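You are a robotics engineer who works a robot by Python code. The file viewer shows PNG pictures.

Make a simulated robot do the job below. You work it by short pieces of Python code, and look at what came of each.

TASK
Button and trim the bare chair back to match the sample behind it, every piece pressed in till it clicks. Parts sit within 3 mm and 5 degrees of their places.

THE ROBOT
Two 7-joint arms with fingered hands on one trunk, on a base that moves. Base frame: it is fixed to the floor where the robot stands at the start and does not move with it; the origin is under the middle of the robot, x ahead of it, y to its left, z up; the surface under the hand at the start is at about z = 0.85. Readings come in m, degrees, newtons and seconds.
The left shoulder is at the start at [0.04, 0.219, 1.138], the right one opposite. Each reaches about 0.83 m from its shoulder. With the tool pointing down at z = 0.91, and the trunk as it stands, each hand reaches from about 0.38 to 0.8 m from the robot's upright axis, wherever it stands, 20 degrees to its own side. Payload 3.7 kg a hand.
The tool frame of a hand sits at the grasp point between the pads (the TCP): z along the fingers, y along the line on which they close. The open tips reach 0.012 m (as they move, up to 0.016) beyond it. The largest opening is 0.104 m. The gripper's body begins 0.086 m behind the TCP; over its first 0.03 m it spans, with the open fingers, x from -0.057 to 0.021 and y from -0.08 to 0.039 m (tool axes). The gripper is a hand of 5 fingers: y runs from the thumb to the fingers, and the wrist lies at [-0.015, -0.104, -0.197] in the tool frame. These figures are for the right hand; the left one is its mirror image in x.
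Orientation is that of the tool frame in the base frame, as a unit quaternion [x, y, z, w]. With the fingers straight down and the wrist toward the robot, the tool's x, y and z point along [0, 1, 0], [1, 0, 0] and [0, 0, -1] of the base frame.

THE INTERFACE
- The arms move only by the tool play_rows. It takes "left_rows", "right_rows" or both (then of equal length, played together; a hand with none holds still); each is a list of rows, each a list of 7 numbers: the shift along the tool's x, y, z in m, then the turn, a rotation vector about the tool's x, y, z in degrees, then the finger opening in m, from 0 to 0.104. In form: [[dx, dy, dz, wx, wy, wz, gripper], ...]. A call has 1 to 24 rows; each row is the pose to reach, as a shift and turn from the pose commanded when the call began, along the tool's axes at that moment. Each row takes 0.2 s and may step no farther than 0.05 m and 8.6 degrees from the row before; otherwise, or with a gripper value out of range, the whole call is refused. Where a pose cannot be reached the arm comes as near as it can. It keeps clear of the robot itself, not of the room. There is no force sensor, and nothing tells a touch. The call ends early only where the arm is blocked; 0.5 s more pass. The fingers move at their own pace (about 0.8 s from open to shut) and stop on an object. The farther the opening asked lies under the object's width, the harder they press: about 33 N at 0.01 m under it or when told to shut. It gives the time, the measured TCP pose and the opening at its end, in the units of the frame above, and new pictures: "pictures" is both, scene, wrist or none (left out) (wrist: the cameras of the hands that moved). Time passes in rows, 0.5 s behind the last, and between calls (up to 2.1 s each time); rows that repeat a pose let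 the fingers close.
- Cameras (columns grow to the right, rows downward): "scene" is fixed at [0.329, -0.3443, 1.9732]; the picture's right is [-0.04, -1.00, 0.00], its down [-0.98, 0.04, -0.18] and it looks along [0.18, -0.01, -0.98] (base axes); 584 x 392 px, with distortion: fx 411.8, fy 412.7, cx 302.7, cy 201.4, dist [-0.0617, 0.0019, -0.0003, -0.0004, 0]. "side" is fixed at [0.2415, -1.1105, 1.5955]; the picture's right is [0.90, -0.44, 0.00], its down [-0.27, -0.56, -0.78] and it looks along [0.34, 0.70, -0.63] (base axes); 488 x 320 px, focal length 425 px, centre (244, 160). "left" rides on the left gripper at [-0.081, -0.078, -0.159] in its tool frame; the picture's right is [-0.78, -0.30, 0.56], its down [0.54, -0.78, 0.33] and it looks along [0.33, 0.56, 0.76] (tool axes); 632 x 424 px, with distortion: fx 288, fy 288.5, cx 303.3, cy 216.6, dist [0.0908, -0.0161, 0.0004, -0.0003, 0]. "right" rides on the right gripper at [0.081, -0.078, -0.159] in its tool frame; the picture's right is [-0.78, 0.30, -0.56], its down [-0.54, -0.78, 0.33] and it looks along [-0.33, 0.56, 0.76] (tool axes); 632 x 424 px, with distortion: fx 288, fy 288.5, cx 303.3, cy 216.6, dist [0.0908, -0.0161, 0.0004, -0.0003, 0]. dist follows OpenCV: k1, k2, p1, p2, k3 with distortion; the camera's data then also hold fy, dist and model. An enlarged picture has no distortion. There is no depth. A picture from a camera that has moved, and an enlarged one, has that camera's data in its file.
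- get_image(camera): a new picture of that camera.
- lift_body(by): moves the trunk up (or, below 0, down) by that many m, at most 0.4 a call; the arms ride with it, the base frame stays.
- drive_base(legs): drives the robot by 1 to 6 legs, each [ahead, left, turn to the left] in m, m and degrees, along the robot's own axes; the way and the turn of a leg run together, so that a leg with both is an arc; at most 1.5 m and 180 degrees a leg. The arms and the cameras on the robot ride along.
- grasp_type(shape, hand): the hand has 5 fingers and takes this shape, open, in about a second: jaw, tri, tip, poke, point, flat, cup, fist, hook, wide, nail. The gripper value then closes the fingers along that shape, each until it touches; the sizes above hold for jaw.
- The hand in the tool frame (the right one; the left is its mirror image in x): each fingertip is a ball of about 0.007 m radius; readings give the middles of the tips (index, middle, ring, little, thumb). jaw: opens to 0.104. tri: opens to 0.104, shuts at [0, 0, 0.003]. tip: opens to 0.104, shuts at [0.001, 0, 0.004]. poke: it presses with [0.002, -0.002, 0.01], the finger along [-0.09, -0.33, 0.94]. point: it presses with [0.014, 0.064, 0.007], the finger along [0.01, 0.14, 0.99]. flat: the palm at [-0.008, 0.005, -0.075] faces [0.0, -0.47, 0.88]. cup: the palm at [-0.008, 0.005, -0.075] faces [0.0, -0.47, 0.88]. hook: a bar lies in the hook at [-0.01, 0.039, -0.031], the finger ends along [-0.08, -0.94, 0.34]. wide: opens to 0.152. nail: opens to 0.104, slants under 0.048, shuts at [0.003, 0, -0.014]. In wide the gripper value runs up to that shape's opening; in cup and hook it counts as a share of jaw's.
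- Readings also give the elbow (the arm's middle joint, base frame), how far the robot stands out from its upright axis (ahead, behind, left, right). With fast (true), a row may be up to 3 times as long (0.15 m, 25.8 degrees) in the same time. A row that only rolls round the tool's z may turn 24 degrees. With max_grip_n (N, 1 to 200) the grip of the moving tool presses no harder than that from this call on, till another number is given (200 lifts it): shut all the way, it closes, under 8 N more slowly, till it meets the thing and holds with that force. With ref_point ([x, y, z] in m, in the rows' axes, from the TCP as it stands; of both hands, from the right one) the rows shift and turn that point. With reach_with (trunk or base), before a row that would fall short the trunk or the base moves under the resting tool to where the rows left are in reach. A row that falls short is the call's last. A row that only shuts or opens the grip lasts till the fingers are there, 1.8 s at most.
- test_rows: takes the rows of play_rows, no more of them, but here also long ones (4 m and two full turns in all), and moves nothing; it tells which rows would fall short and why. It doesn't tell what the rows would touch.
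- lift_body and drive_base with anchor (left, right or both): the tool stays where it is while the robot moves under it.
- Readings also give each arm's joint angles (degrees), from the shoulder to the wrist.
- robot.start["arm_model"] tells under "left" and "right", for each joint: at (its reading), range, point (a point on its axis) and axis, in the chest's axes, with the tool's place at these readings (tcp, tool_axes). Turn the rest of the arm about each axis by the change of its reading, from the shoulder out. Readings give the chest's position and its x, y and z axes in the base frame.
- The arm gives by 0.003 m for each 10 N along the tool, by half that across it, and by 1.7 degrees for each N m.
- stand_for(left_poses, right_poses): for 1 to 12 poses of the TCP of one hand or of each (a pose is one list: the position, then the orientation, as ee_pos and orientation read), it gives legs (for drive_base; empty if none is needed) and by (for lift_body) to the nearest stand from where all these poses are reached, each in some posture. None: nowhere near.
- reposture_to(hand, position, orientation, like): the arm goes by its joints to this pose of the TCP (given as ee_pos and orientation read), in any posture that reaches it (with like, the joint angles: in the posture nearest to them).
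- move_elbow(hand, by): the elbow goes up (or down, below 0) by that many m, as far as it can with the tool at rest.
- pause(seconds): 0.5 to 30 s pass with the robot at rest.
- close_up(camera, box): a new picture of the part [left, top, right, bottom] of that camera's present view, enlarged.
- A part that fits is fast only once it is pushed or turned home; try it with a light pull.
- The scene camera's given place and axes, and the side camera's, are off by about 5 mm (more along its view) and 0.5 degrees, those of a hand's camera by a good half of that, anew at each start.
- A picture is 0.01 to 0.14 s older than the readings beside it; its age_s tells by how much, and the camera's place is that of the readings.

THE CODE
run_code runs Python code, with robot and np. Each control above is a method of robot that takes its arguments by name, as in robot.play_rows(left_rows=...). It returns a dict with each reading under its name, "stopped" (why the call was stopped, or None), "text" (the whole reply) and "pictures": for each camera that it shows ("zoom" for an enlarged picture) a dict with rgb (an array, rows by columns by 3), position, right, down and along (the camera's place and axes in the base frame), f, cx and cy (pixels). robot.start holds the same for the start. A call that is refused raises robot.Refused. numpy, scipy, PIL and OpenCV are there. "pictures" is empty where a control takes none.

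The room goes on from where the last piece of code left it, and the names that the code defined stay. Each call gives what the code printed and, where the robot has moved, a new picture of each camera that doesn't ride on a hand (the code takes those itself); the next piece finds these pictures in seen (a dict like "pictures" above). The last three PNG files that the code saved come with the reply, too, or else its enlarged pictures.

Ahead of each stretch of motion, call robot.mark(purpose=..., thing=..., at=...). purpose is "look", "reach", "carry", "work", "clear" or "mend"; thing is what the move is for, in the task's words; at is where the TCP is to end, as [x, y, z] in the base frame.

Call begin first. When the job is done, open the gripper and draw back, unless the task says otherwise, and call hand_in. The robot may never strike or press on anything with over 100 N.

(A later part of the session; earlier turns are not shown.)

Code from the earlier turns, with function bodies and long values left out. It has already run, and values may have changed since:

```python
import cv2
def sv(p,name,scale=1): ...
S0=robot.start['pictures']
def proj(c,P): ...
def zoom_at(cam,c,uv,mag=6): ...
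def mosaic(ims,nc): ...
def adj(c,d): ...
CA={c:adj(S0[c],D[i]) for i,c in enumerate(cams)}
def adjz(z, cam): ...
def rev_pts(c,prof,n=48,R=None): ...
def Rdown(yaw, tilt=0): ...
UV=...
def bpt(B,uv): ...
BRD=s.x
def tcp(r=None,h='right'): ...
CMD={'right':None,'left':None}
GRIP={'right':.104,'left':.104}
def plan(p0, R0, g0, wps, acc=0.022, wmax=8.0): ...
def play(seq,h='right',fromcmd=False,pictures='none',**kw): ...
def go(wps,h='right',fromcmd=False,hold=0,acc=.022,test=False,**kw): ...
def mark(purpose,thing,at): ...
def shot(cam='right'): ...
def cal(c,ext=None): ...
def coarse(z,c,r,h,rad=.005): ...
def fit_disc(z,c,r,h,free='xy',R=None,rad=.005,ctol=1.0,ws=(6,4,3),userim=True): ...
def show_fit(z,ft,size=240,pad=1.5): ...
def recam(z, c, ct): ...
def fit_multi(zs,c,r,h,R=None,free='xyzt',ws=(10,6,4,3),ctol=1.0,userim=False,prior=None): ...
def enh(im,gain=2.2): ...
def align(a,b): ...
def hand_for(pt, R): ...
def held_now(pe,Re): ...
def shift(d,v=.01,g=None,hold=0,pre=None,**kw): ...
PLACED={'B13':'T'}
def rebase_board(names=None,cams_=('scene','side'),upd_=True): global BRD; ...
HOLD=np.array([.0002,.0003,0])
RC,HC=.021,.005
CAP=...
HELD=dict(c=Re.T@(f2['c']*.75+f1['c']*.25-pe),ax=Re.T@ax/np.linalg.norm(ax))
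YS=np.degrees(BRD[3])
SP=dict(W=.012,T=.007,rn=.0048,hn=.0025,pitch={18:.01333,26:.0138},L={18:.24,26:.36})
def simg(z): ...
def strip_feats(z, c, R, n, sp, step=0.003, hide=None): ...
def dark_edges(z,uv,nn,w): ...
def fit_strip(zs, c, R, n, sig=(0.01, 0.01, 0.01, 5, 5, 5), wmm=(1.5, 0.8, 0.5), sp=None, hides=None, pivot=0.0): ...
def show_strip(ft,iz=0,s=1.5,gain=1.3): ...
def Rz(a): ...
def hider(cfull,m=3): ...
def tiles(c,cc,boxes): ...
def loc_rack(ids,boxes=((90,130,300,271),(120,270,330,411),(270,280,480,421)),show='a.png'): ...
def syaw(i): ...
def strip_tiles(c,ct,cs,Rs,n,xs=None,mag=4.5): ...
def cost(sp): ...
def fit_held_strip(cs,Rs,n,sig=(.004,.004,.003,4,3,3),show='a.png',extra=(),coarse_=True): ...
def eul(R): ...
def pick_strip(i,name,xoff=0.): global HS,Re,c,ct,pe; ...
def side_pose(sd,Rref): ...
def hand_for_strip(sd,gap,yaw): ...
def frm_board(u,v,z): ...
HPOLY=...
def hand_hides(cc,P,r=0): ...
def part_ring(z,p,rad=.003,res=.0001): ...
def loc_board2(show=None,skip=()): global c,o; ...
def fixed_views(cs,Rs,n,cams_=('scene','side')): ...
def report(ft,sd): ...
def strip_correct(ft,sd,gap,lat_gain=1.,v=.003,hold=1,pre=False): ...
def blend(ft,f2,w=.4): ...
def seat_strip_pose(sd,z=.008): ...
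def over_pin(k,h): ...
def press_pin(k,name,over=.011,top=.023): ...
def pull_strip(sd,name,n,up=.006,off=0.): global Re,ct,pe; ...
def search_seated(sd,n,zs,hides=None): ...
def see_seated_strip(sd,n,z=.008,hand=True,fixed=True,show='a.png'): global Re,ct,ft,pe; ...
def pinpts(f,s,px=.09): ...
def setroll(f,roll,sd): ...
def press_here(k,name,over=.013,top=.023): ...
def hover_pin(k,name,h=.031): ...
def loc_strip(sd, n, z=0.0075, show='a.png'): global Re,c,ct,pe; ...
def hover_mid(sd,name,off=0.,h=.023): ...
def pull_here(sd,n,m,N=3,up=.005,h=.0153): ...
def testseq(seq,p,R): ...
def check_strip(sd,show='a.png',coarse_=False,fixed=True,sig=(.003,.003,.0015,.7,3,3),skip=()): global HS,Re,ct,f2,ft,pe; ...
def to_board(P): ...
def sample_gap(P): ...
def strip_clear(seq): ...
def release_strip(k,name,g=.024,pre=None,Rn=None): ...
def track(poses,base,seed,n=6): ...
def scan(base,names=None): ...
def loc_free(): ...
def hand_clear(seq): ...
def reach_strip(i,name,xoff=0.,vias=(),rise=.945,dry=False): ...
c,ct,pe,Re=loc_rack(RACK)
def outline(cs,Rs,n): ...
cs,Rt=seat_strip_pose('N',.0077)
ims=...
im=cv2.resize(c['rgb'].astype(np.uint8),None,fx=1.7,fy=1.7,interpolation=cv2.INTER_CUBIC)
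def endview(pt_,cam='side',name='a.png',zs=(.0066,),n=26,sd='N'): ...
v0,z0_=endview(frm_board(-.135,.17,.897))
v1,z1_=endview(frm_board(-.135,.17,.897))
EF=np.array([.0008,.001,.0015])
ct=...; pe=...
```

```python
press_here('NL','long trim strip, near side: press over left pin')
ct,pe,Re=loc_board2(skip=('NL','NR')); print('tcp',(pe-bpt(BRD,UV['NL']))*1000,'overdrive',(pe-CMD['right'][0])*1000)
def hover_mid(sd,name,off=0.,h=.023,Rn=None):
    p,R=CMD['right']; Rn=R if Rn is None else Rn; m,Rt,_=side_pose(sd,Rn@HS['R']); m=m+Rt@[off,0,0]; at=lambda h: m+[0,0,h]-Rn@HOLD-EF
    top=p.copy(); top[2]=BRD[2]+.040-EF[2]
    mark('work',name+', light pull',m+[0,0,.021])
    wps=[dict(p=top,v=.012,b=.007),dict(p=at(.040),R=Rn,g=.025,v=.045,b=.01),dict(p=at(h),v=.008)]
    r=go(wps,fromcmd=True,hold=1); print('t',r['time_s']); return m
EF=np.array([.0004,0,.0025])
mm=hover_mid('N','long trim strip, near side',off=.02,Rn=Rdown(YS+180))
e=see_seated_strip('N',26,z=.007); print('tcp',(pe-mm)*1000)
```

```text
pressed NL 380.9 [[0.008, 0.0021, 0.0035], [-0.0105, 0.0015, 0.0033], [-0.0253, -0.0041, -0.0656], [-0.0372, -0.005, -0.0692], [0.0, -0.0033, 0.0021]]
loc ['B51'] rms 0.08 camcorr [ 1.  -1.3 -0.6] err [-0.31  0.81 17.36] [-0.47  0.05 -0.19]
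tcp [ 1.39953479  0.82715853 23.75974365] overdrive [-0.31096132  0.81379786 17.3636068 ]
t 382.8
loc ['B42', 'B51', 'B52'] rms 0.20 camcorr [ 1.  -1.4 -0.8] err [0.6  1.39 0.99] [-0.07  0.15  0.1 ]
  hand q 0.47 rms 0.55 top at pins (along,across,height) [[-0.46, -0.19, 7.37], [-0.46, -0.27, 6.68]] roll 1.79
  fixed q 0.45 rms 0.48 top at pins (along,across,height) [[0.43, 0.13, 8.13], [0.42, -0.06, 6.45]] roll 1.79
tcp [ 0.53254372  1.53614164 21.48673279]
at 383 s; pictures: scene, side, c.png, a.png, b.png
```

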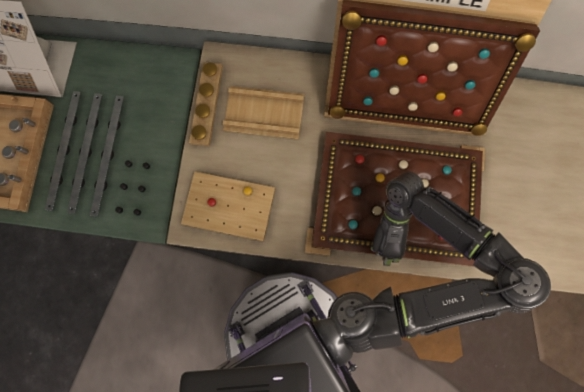

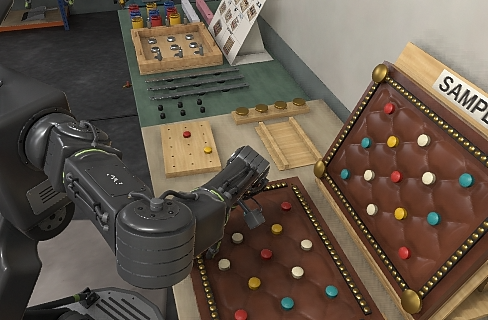

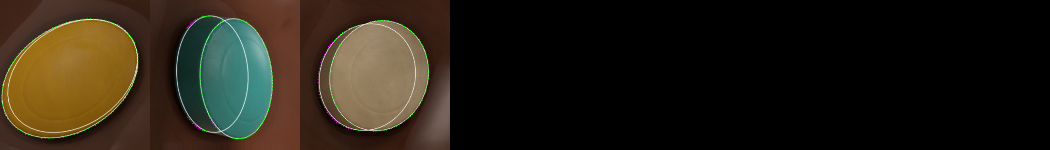

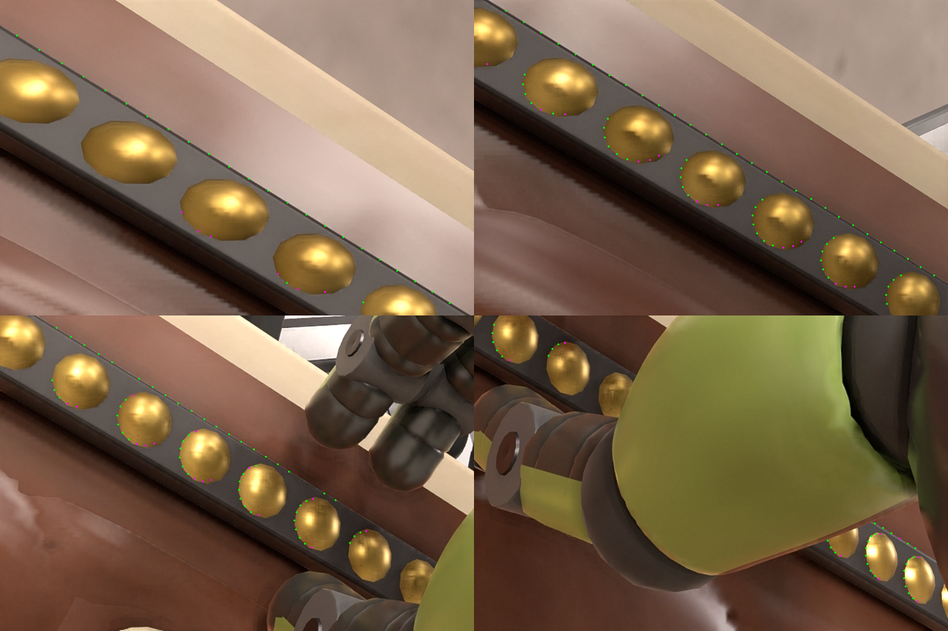

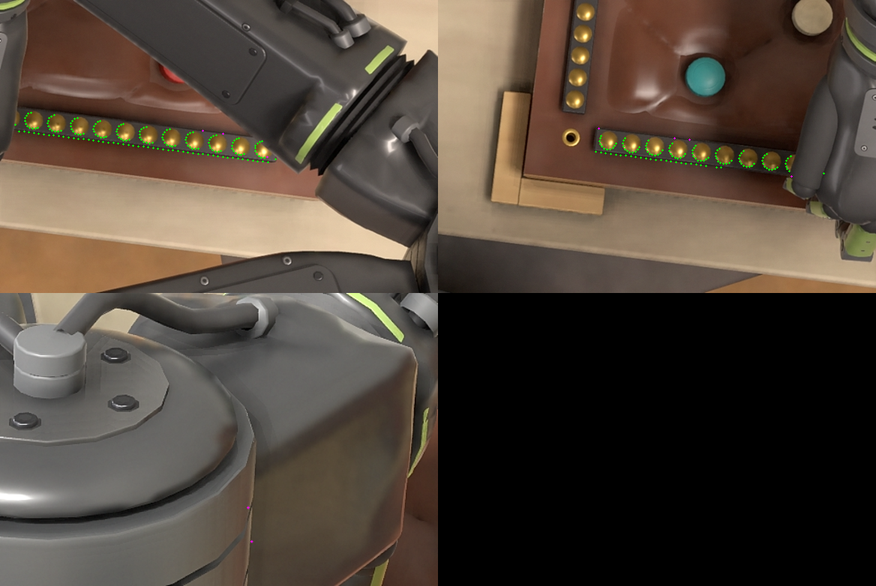

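```python
def pull_here(sd,n,m,N=3,up=.005,h=.0153):
    p,R=CMD['right']; e=m+[0,0,h]-Re@np.array([0,-.0007,0])-pe
    r=go([dict(p=p+e*[1,1,.5],v=.005,b=.002),dict(p=p+e,g=.019,v=.003)],fromcmd=True,hold=0); p,R=CMD['right']
    r=play([(p,R,0.)]*3,fromcmd=True,max_grip_n=N); print('gripped',r['time_s'],[r['right_fingertips'][i] for i in (0,1,4)])
    e0=see_seated_strip(sd,n,z=.0072,fixed=False,show=None); z0=pe[2]; print('tcp over board',round((pe[2]-BRD[2])*1000,1))
    r=shift([0,0,up],v=.002,hold=1); print('pulled',r['time_s'],[r['right_fingertips'][i] for i in (0,1,4)])
    e=see_seated_strip(sd,n,z=.0072); print('tcp over board',round((pe[2]-BRD[2])*1000,1),'rose',round((pe[2]-z0)*1000,1)); return e
m,Rt,_=side_pose('N',Re@HS['R']); mm=m+Rt[:,0]*((pe-m)@Rt[:,0])
e=pull_here('N',26,mm,N=3.5,up=.0045,h=.015)
```

```text
gripped 384.8 [[0.0085, 0.0124, 0.0033], [-0.009, 0.0127, 0.0024], [0.0007, -0.0137, 0.0014]]
loc ['B42', 'B51', 'B52'] rms 0.08 camcorr [ 0.8 -1.3 -0.7] err [1.54 0.97 1.43] [-0.07  0.15  0.07]
  hand q 0.45 rms 0.58 top at pins (along,across,height) [[-0.46, -0.28, 7.25], [-0.46, -0.34, 6.71]] roll 1.88
tcp over board 15.4
pulled 386.1 [[0.0096, 0.0112, 0.0036], [-0.0094, 0.0113, 0.0023], [0.0005, -0.0118, 0.0029]]
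loc ['B42', 'B51', 'B52'] rms 0.13 camcorr [ 1.  -2.1 -0.5] err [1.16 1.19 1.48] [-0.09  0.17  0.07]
  hand q 0.43 rms 0.70 top at pins (along,across,height) [[-0.22, 0.31, 6.21], [-0.22, -0.54, 6.74]] roll 1.82
  fixed q 0.45 rms 0.48 top at pins (along,across,height) [[0.38, 0.12, 7.86], [0.38, -0.08, 6.11]] roll 1.82
tcp over board 20.0 rose 4.6
at 386 s; pictures: scene, side, c.png, a.png, b.png
```

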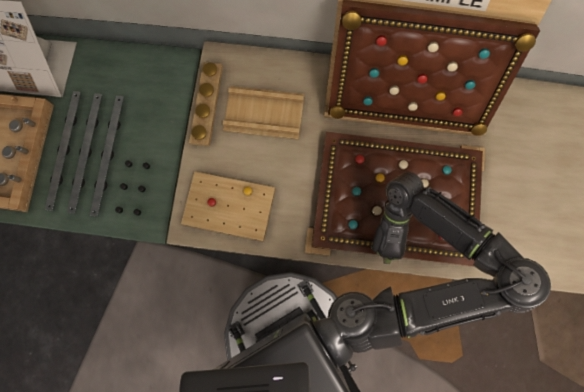

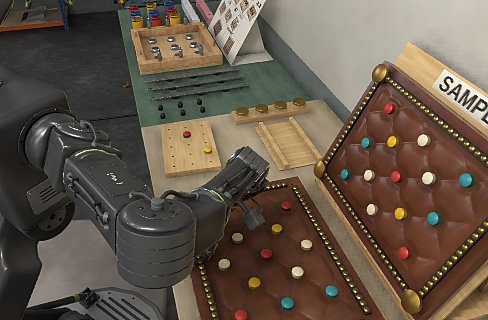

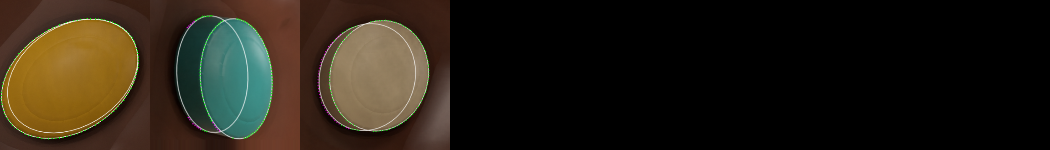

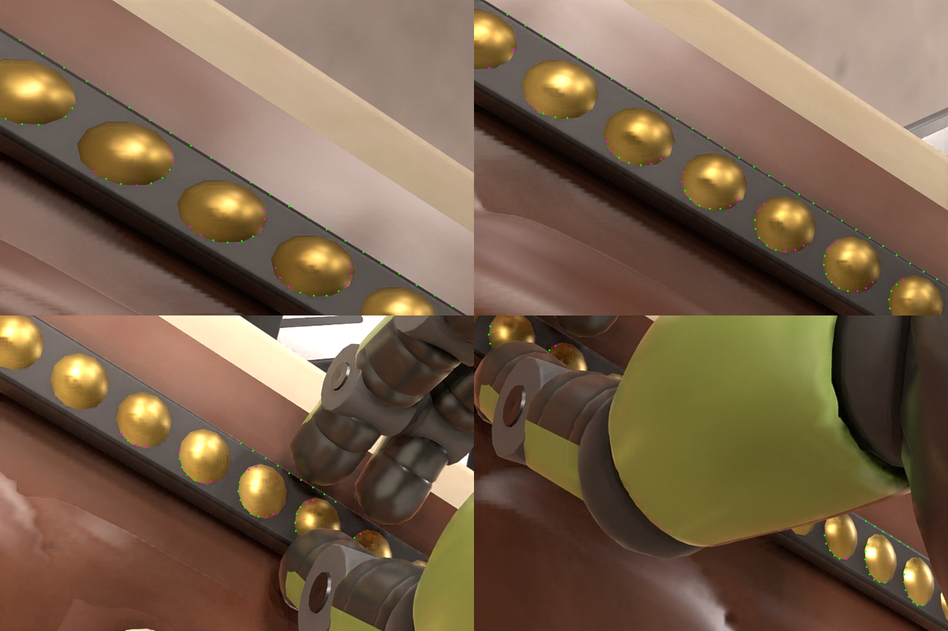

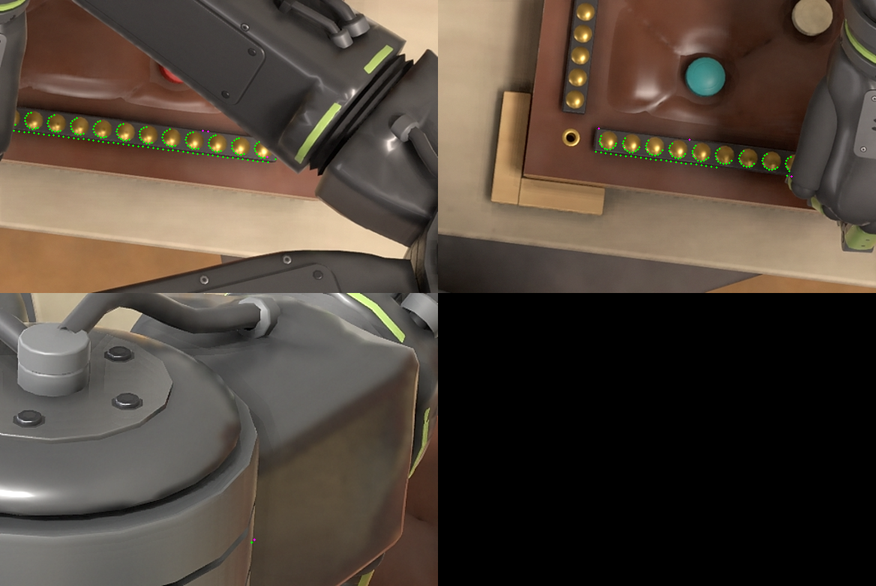

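```python
PLACED['NL']='S'; PLACED['NR']='S'
print(CAP,RC,HC)
ims=[]
for cam,pt_ in (('side',np.r_[CAP[0][:2],.88]),('side',np.r_[CAP[2][:2],.88]),('scene',np.r_[CAP[1][:2],.88]),('side',frm_board(.205,-.195,.92))):
    z=adjz(zoom_at(cam,S0[cam],proj(CA[cam],pt_)[0]),cam); ims.append(cv2.resize(enh(z['rgb']).astype(np.uint8),(584,391)))
sv(mosaic(ims,2),'a.png')
```

```text
{0: array([ 0.7398, -0.0703,  0.8763]), 1: array([ 0.804 , -0.0799,  0.8763]), 2: array([ 0.8685, -0.0893,  0.8763]), 3: array([ 0.9329, -0.0987,  0.8763])} 0.021 0.005
at 386 s; pictures: a.png
```

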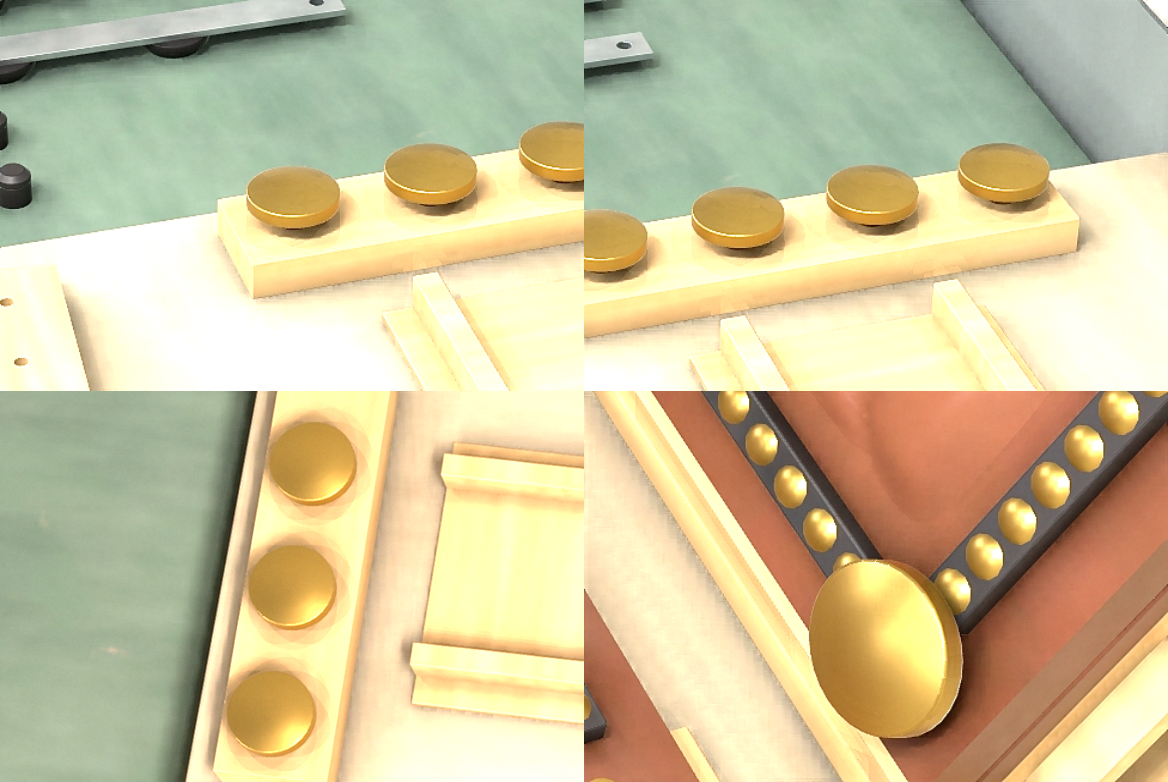

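```python
def reach_cap(i,name,yaw,vias=(),g=.058,dry=False,first=None):
    R=Rdown(yaw); p,R0=CMD['right']; tgt=CAP[i]+[0,0,.0025]
    up=p.copy(); up[2]=.95
    wps=[first or dict(p=p+[0,0,.004],g=.027,v=.004,b=.002),dict(p=up,v=.02,b=.02)]+[dict(v) for v in vias]+[dict(p=tgt+[0,0,.07],R=R,g=g,v=.048,b=.03),dict(p=tgt+[0,0,.03],v=.012)]
    seq=plan(p,R0,GRIP['right'],wps); print(len(seq),'sample gap',(hand_clear(seq)*1000).round(0).min()); testseq(seq,p,R0)
    if dry: return
    mark('reach',name,tgt+[0,0,.03])
    r=go(wps,fromcmd=True,hold=1,max_grip_n=8); print('t',r['time_s'],r['right_joint angles'],r['right_fingertips'])
reach_cap(0,'corner cap, near right',81)
c=shot(); cc=adj(cal(c),np.array([0,.001,.001,0,0,0])); im=np.ascontiguousarray(c['rgb']).astype(np.uint8).copy(); im=cv2.resize(im,None,fx=1.7,fy=1.7,interpolation=cv2.INTER_CUBIC)
for i in range(4):
    for u in proj(cc,rev_pts(CAP[i],[(RC,HC)])): cv2.circle(im,tuple(np.round((u+.5)*1.7-.5).astype(int).tolist()),0,(0,255,0),-1)
sv(im,'a.png')
```

```text
18 sample gap 155.0
t 391.0 [79.3, 22.8, -69.7, 49.4, 90.5, -63.4, -31.9] [[0.0091, 0.0365, 0.0038], [-0.0074, 0.0357, 0.0039], [-0.0252, -0.0068, -0.056], [-0.0363, -0.0078, -0.0618], [0.0003, -0.0375, 0.0026]]
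at 391 s; pictures: scene, side, a.png
```

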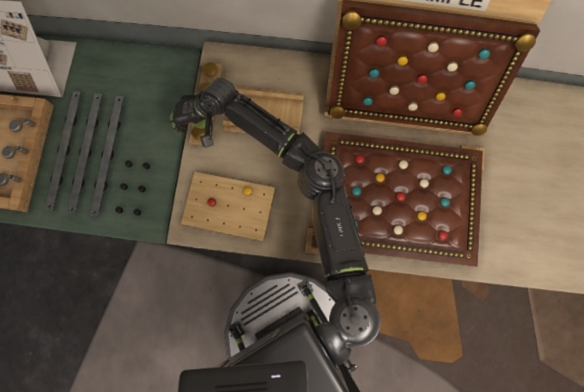

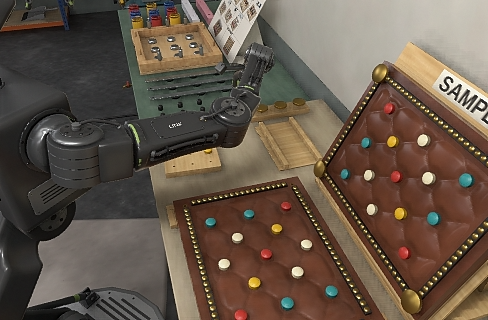

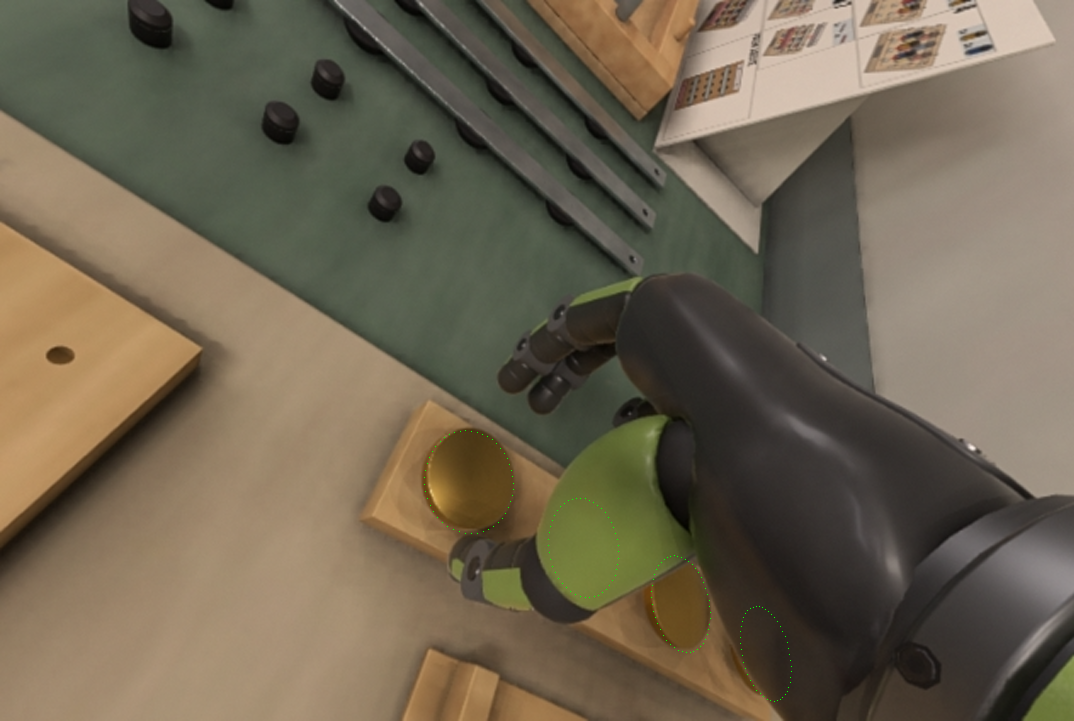

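```python
_=rebase_board()
HSsave=HS
for sd,n in (('L',18),('R',18),('F',26),('N',26)):
    m,Rt,_=side_pose(sd,np.eye(3) if sd in 'LR' else Rz(-90)); cs=m+[0,0,.0067]
    f=fit_strip(fixed_views(cs,Rt,n),cs,Rt,n,sig=(.001,.001,.002,.1,.5,.5),wmm=(1.2,1,.8)); px=.09 if n==18 else .12
    print(sd,'q %.2f'%f['q'],[((Rt.T@(f['c']+f['R']@[s*px,0,0]-(m+Rt@[s*px,0,0])))*1000).round(2).tolist() for s in (-1,1)])
z=recam(zoom_at('right',c,proj(cc,CAP[0]+[0,0,.003])[0],5),c,cc)
f=fit_disc(z,CAP[0],RC,HC,free='xyr',userim=True,rad=.004); print(f['c']-CAP[0],f['r'],f['q'],f['rms'])
f1=fit_disc(z,f['c'],f['r'],HC,free='xyrh',userim=True,rad=0); print(f1['c']-CAP[0],f1['r'],f1['h'],f1['q'],f1['rms'])
sv(mosaic([cv2.resize(z['rgb'].astype(np.uint8),(632,424)),cv2.resize(show_fit(z,f1,424),(632,424))],2),'a.png')
```

```text
board n 5 shift from start mm [-1.88  0.25] deg -0.147 rms mm 0.2
L q 0.55 [[-0.1, 0.1, 6.79], [-0.1, -0.39, 6.89]]
R q 0.85 [[0.1, -0.0, 6.91], [0.1, 1.02, 6.97]]
F q 0.92 [[-0.18, -0.33, 6.83], [-0.18, 0.57, 6.42]]
N q 0.55 [[-0.22, 0.05, 6.65], [-0.22, -0.15, 6.44]]
[0.00061545 0.00147671 0.        ] 0.02086060142315351 0.7894736842105263 0.6933014896024282
[0.00019009 0.0013472  0.        ] 0.02047118212019321 0.006189458357422692 0.8210526315789474 0.5527191583458965
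at 391 s; pictures: a.png
```

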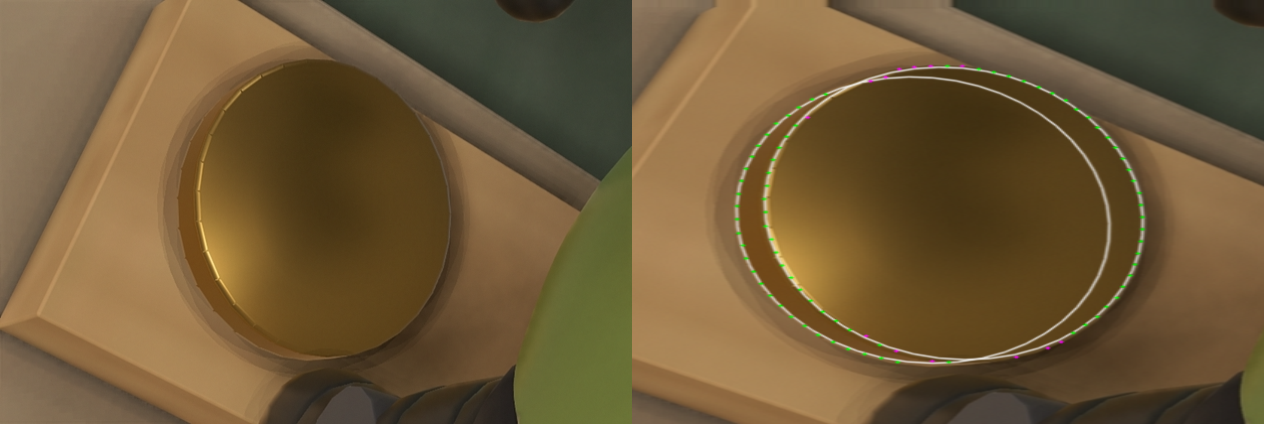

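```python
RCM=.02088
z=recam(zoom_at('right',c,proj(cc,f1['c']+[0,0,.003])[0],6),c,cc)
for ur in (True,False):
    f2_=fit_disc(z,f1['c'],RCM,.0055,free='xyzh',userim=ur,rad=0); print(ur,(f2_['c']-CAP[0])*1000,f2_['h'],f2_['q'],f2_['rms'])
    f3_=fit_disc(z,f1['c'],RCM,.0055,free='xyrh',userim=ur,rad=0); print(ur,(f3_['c']-CAP[0])*1000,f3_['r'],f3_['h'],f3_['q'],f3_['rms'])
for cam in ('scene','side'):
    for i in (2,3):
        zz=adjz(zoom_at(cam,S0[cam],proj(CA[cam],CAP[i])[0]),cam); ff=fit_disc(zz,CAP[i],RCM,.0055,free='xyrh' if cam=='side' else 'xyr',userim=False,rad=.002,ws=(4,3,2))
        if ff: print(cam,i,((ff['c']-CAP[i])*1000).round(2),round(ff['r']*1000,2),round(ff['h']*1000,2),round(ff['q'],2),round(ff['rms'],2))
im=enh(z['rgb']).astype(np.uint8); sv(im,'a.png',1.8)
```

```text
True [0.44171176 1.39820097 0.51582473] 0.004737482766725905 0.8947368421052632 0.6794921170447921
True [0.68735144 1.56447696 0.        ] 0.020937289824589603 0.004750445925024258 0.8947368421052632 0.6795983531113347
False [0.16684825 1.23030531 1.23345999] 0.004419147731315934 0.7473684210526316 0.5765990803687863
False [0.75454764 1.62839159 0.        ] 0.021017450946838077 0.0044482391960292975 0.7473684210526316 0.5765990803941046
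scene 2 [-1.02  0.22  0.  ] 21.66 5.5 0.2 0.61
scene 3 [0.01 0.22 0.  ] 20.64 5.5 0.73 0.28
side 2 [-0.22 -0.63  0.  ] 20.51 5.84 0.72 0.28
side 3 [-0.32 -0.64  0.  ] 20.57 5.89 0.71 0.38
at 391 s; pictures: a.png
```

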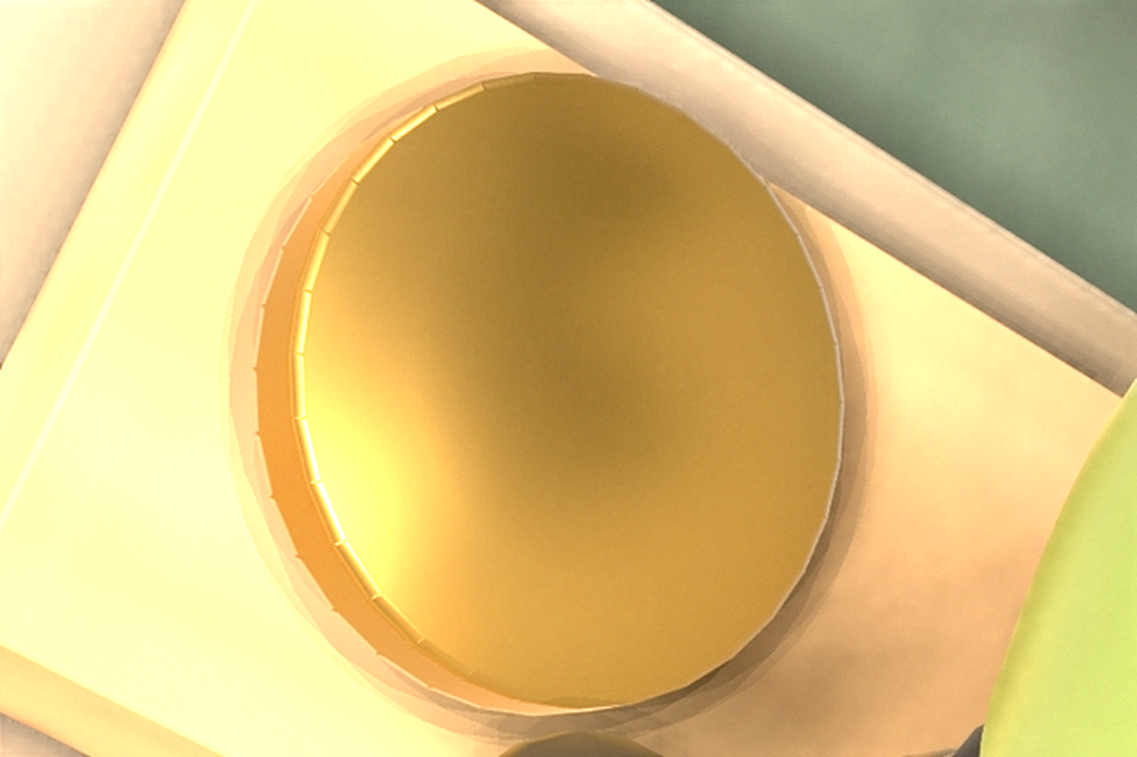

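```python
RCM,HCM=.0209,.0045; CZ=.0092
def see_cap_free(i,show='a.png',c0=None,rad=.004):
    global c,ct,pe,Re,z,fc
    c,ct,pe,Re=loc_free(); c0=CAP[i] if c0 is None else c0
    z=recam(zoom_at('right',c,proj(ct,c0+[0,0,.003])[0],5.5),c,ct)
    fc=fit_disc(z,c0,RCM,HCM,free='xy',userim=False,rad=rad); fc=fit_disc(z,fc['c'],RCM,HCM,free='xyz',userim=False,rad=0,ws=(6,4,3,3))
    print('cap',((fc['c']-CAP[i])*1000).round(2),'q %.2f rms %.2f'%(fc['q'],fc['rms']),'in tool',(Re.T@(fc['c']-pe)*1000).round(2),'err',((pe-CMD['right'][0])*1000).round(2))
    if show: sv(mosaic([cv2.resize(z['rgb'].astype(np.uint8),(632,424)),cv2.resize(show_fit(z,fc,424),(424,424))],2) if False else np.hstack([z['rgb'].astype(np.uint8)[:424],show_fit(z,fc,z['rgb'][:424].shape[0],1.25)]),show)
    return fc
def down_to_cap(name,g=.052):
    p,R=CMD['right']; tgt=fc['c']+[0,0,CZ]-Re@np.array([.0003,.0002,0]); e=tgt-pe; print('to go',(e*1000).round(2))
    dR=align(Re[:,2],np.array([0,0,-1.])); mark('reach',name,tgt)
    r=go([dict(p=p+e*[1,1,.4],R=dR@R,v=.007,b=.003),dict(p=p+e,g=g,v=.005)],fromcmd=True,hold=1); print(r['time_s'],r['right_fingertips'])
see_cap_free(0,show=None)
down_to_cap('corner cap, near right')
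see_cap_free(0)
f4=fit_disc(z,fc['c'],RCM,HCM,free='xyzh',userim=False,rad=0); print((f4['c']-CAP[0])*1000,f4['h'],f4['q'],f4['rms'])
```

```text
cap [0.32 1.34 0.86] q 0.74 rms 0.54 in tool [ 0.05 -2.17 32.96] err [0.78 3.56 1.31]
to go [ -0.19  -2.47 -23.75]
392.4 [[0.0085, 0.0319, 0.0041], [-0.0082, 0.0335, 0.0035], [-0.0249, -0.0072, -0.0547], [-0.0363, -0.0078, -0.0618], [0.0, -0.0335, 0.0032]]
cap [0.42 1.69 2.36] q 0.67 rms 0.56 in tool [-1.26  0.4   9.03] err [-0.67  3.9   2.64]
[0.56873866 1.7853845  1.99680058] 0.0046811157159746776 0.6842105263157895 0.5939612440977133
at 392 s; pictures: scene, side, a.png
```

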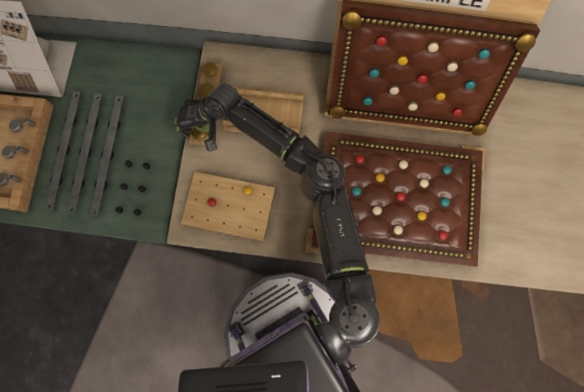

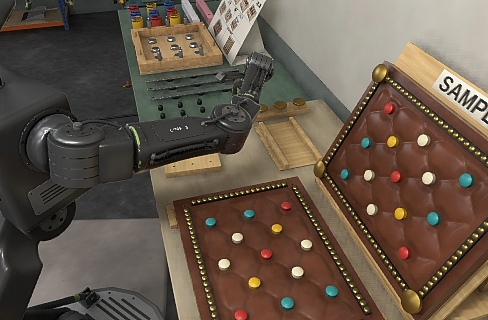

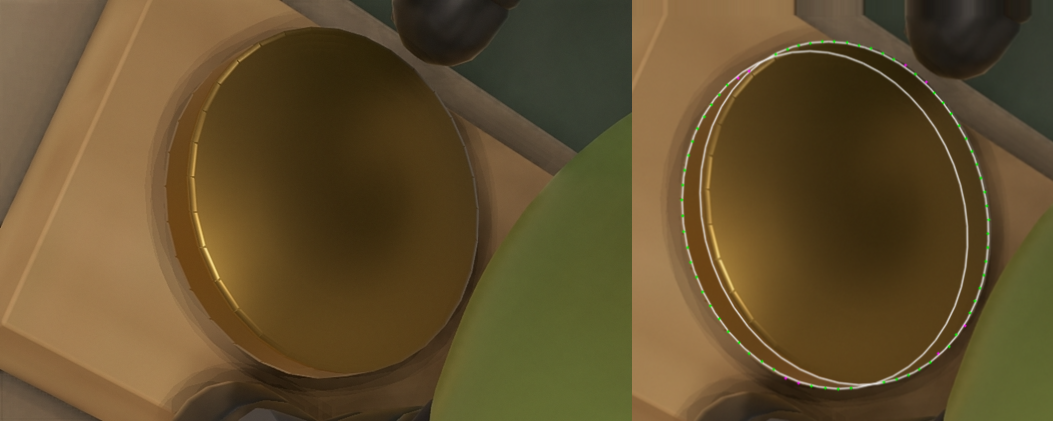

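```python
HCM=.0046
def fit_held_cap(c0,R0,show='a.png',rad=0,free='xyzt'):
    global z,fc
    z=recam(zoom_at('right',c,proj(ct,c0+[0,0,.003])[0],5.5),c,ct)
    if rad: c0=coarse(z,c0,RCM,HCM,rad)
    fc=fit_multi([z],c0,RCM,HCM,R=R0,free=free,ws=(10,6,4,3,3))[0]
    ax=fc['R'][:,2]; print('held cap q %.2f rms %.2f'%(fc['q'],fc['rms']),'in tool',(Re.T@(fc['c']-pe)*1000).round(2),'axis in tool',np.degrees(Re.T@ax)[:2].round(2),'tilt world',np.degrees(ax[:2]).round(2))
    if show: sv(np.hstack([z['rgb'].astype(np.uint8),show_fit(z,fc,z['rgb'].shape[0],1.25)]),show)
    return fc
def grip_cap(N=10):
    global c,ct,pe,Re,HELD
    inh=Re.T@(fc['c']-pe)
    p,R=CMD['right']; r=play([(p,R,0.)]*2,fromcmd=True,max_grip_n=N); print('closed',r['time_s'],r['right_fingertips'])
    c,ct,pe,Re=loc_free(); f=fit_held_cap(pe+Re@inh,np.eye(3)); HELD=dict(c=Re.T@(f['c']-pe),ax=Re.T@f['R'][:,2])
grip_cap()
```

```text
closed 394.1 [[0.0074, 0.0243, 0.0041], [-0.0079, 0.0237, 0.0035], [-0.0239, -0.0065, -0.0619], [-0.0357, -0.0073, -0.0685], [0.0003, -0.0259, 0.0025]]
held cap q 0.67 rms 0.48 in tool [-1.76  0.13  9.66] axis in tool [ 0.26 -0.59] tilt world [-0.21 -0.89]
at 394 s; pictures: scene, side, a.png
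```

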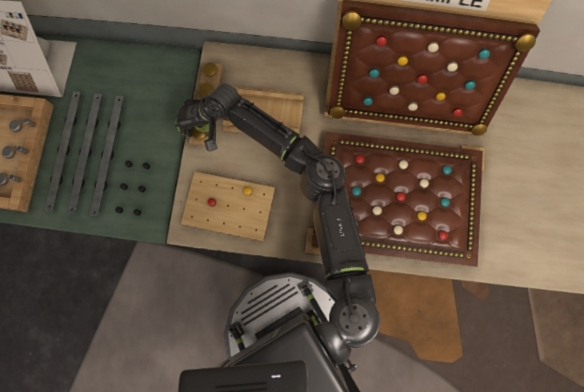

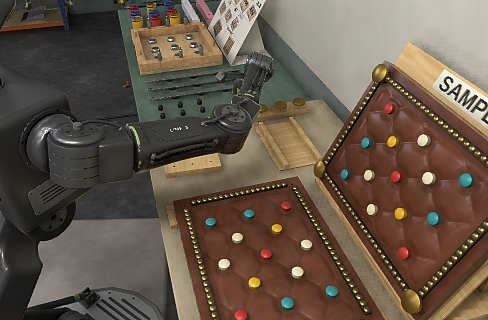

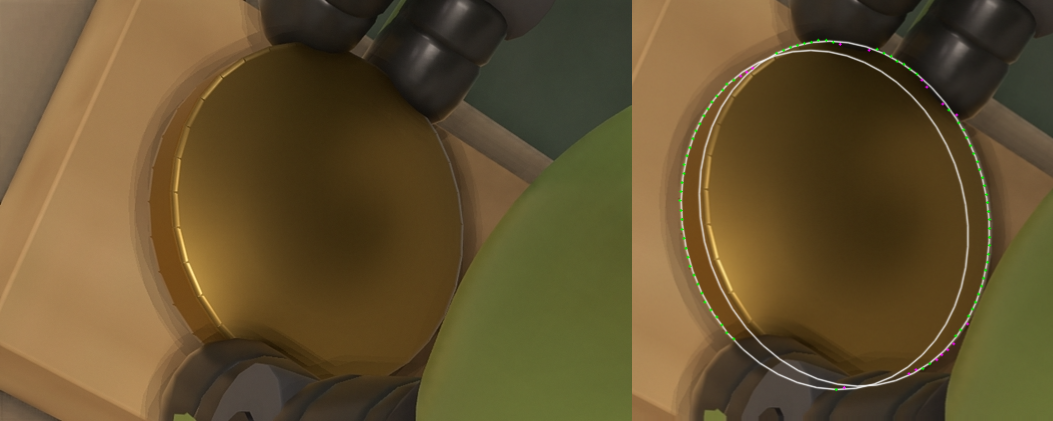

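```python
CPIN=.0225
def carry_cap(k,name,yaw,hb=.030,vias=(),dry=False,ef=(0,0,.001)):
    p,R=CMD['right']; pt,Rn=hand_for(bpt(BRD,UV[k])+[0,0,hb],Rdown(yaw)); ef=np.array(ef)
    up=p.copy(); up[2]=.962
    wps=[dict(p=p+[0,0,.018],v=.007,b=.004),dict(p=up,v=.028,b=.03)]+[dict(v) for v in vias]+[dict(p=pt+[0,0,.03]-ef,R=Rn,v=.048,b=.025),dict(p=pt-ef,v=.012)]
    seq=plan(p,R,0.,wps,acc=.018); print(len(seq),'sample gap',(hand_clear(seq)*1000).round(0).min()); testseq(seq,p,R)
    if dry: return
    mark('carry',name,pt); r=go(wps,fromcmd=True,acc=.018,hold=2); print('t',r['time_s'],r['right_joint angles'],r['right_fingertips'],r['stopped'])
def check_cap(k,rad=0,show='a.png',skip=()):
    global ct,pe,Re,HELD
    ct,pe,Re=loc_board2('c.png',skip=skip); hb,Rb=held_now(pe,Re); f=fit_held_cap(hb,Rb,show=show,rad=rad)
    new=dict(c=Re.T@(f['c']-pe),ax=Re.T@f['R'][:,2]); print('moved in hand',((new['c']-HELD['c'])*1000).round(2),np.degrees(new['ax']-HELD['ax'])[:2].round(2)); HELD=new
    h=bpt(BRD,UV[k]); tip=f['c']-f['R'][:,2]*CPIN; print('disc-hole',((f['c']-h)*1000).round(2),'tip-hole',((tip-h)*1000).round(2)); return tip-h
carry_cap('CNR','corner cap, near right',133)
check_cap('CNR',rad=.003)
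sv(c['rgb'],'b.png',1.4)
```

```text
23 sample gap 160.0
t 400.3 [67.9, 133.5, -92.5, 90.8, 123.0, -103.7, -150.4] [[0.0074, 0.0243, 0.0041], [-0.0073, 0.0244, 0.0045], [-0.0252, -0.0052, -0.0649], [-0.0369, -0.006, -0.0708], [0.0003, -0.0259, 0.0025]] None
loc ['CNR'] rms 0.07 camcorr [1.5 0.4 0.2] err [3.9  0.93 1.28] [-0.03  0.33  0.06]
held cap q 0.65 rms 0.53 in tool [-2.32 -0.14  9.31] axis in tool [ 2.61 -1.07] tilt world [-1.06 -1.92]
moved in hand [-0.56 -0.27 -0.36] [ 2.35 -0.48]
disc-hole [ 4.44  1.11 30.62] tip-hole [4.86 1.87 8.14]
at 400 s; pictures: scene, side, c.png, a.png, b.png
```

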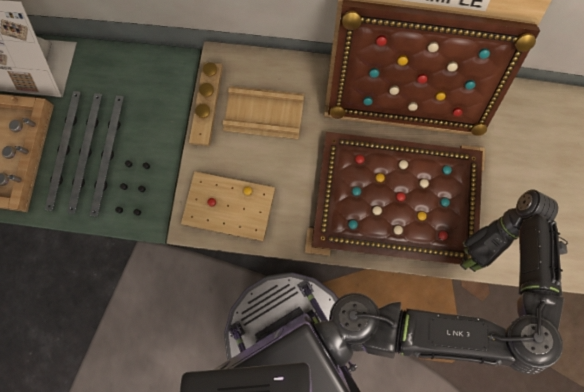

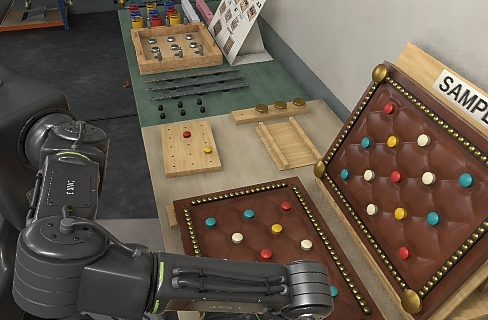

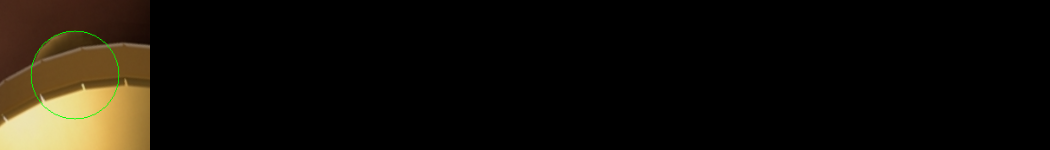

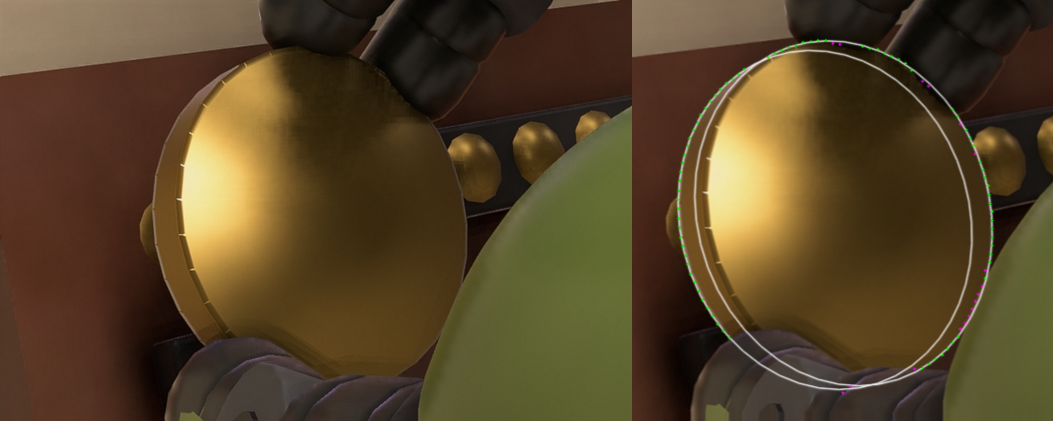

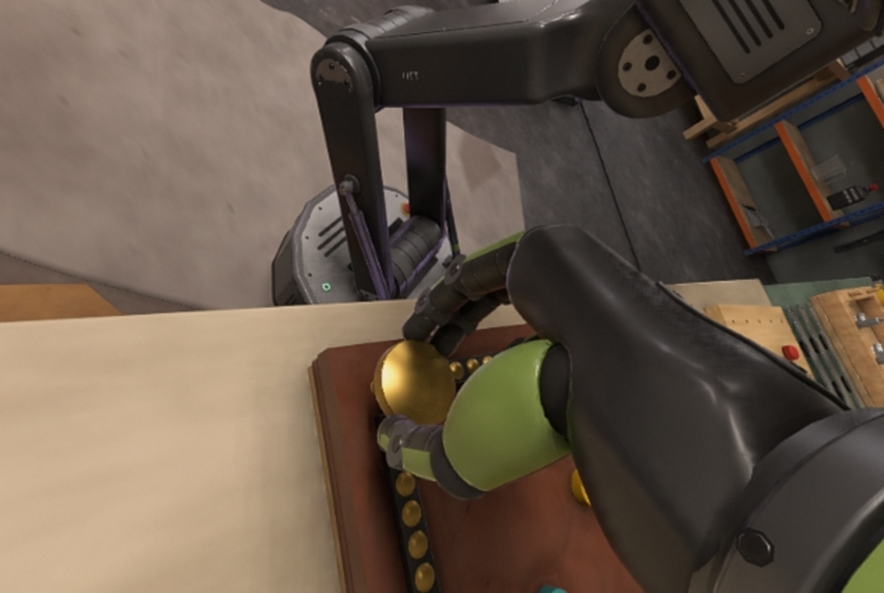

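```python
print(HPOLY.reshape(-1,2).tolist())
im=cv2.resize(c['rgb'].astype(np.uint8)[150:424,180:500],None,fx=3.5,fy=3.5,interpolation=cv2.INTER_CUBIC); im=enh(im).astype(np.uint8).copy()
for x in range(180,500,20): cv2.line(im,(int((x-180)*3.5),0),(int((x-180)*3.5),10),(0,255,0),1); cv2.putText(im,str(x),(int((x-180)*3.5),22),0,.4,(0,255,0))
for y in range(160,424,20): cv2.line(im,(0,int((y-150)*3.5)),(10,int((y-150)*3.5)),(0,255,0),1); cv2.putText(im,str(y),(12,int((y-150)*3.5)),0,.4,(0,255,0))
sv(im,'a.png')
```

```text
[[280.0, 245.0], [292.0, 222.0], [325.0, 178.0], [372.0, 160.0], [415.0, 160.0], [632.0, 290.0], [632.0, 424.0], [462.0, 424.0], [432.0, 392.0], [408.0, 322.0], [340.0, 338.0], [283.0, 316.0], [276.0, 285.0], [318.0, 283.0], [330.0, 268.0], [305.0, 272.0]]
at 400 s; pictures: a.png
```

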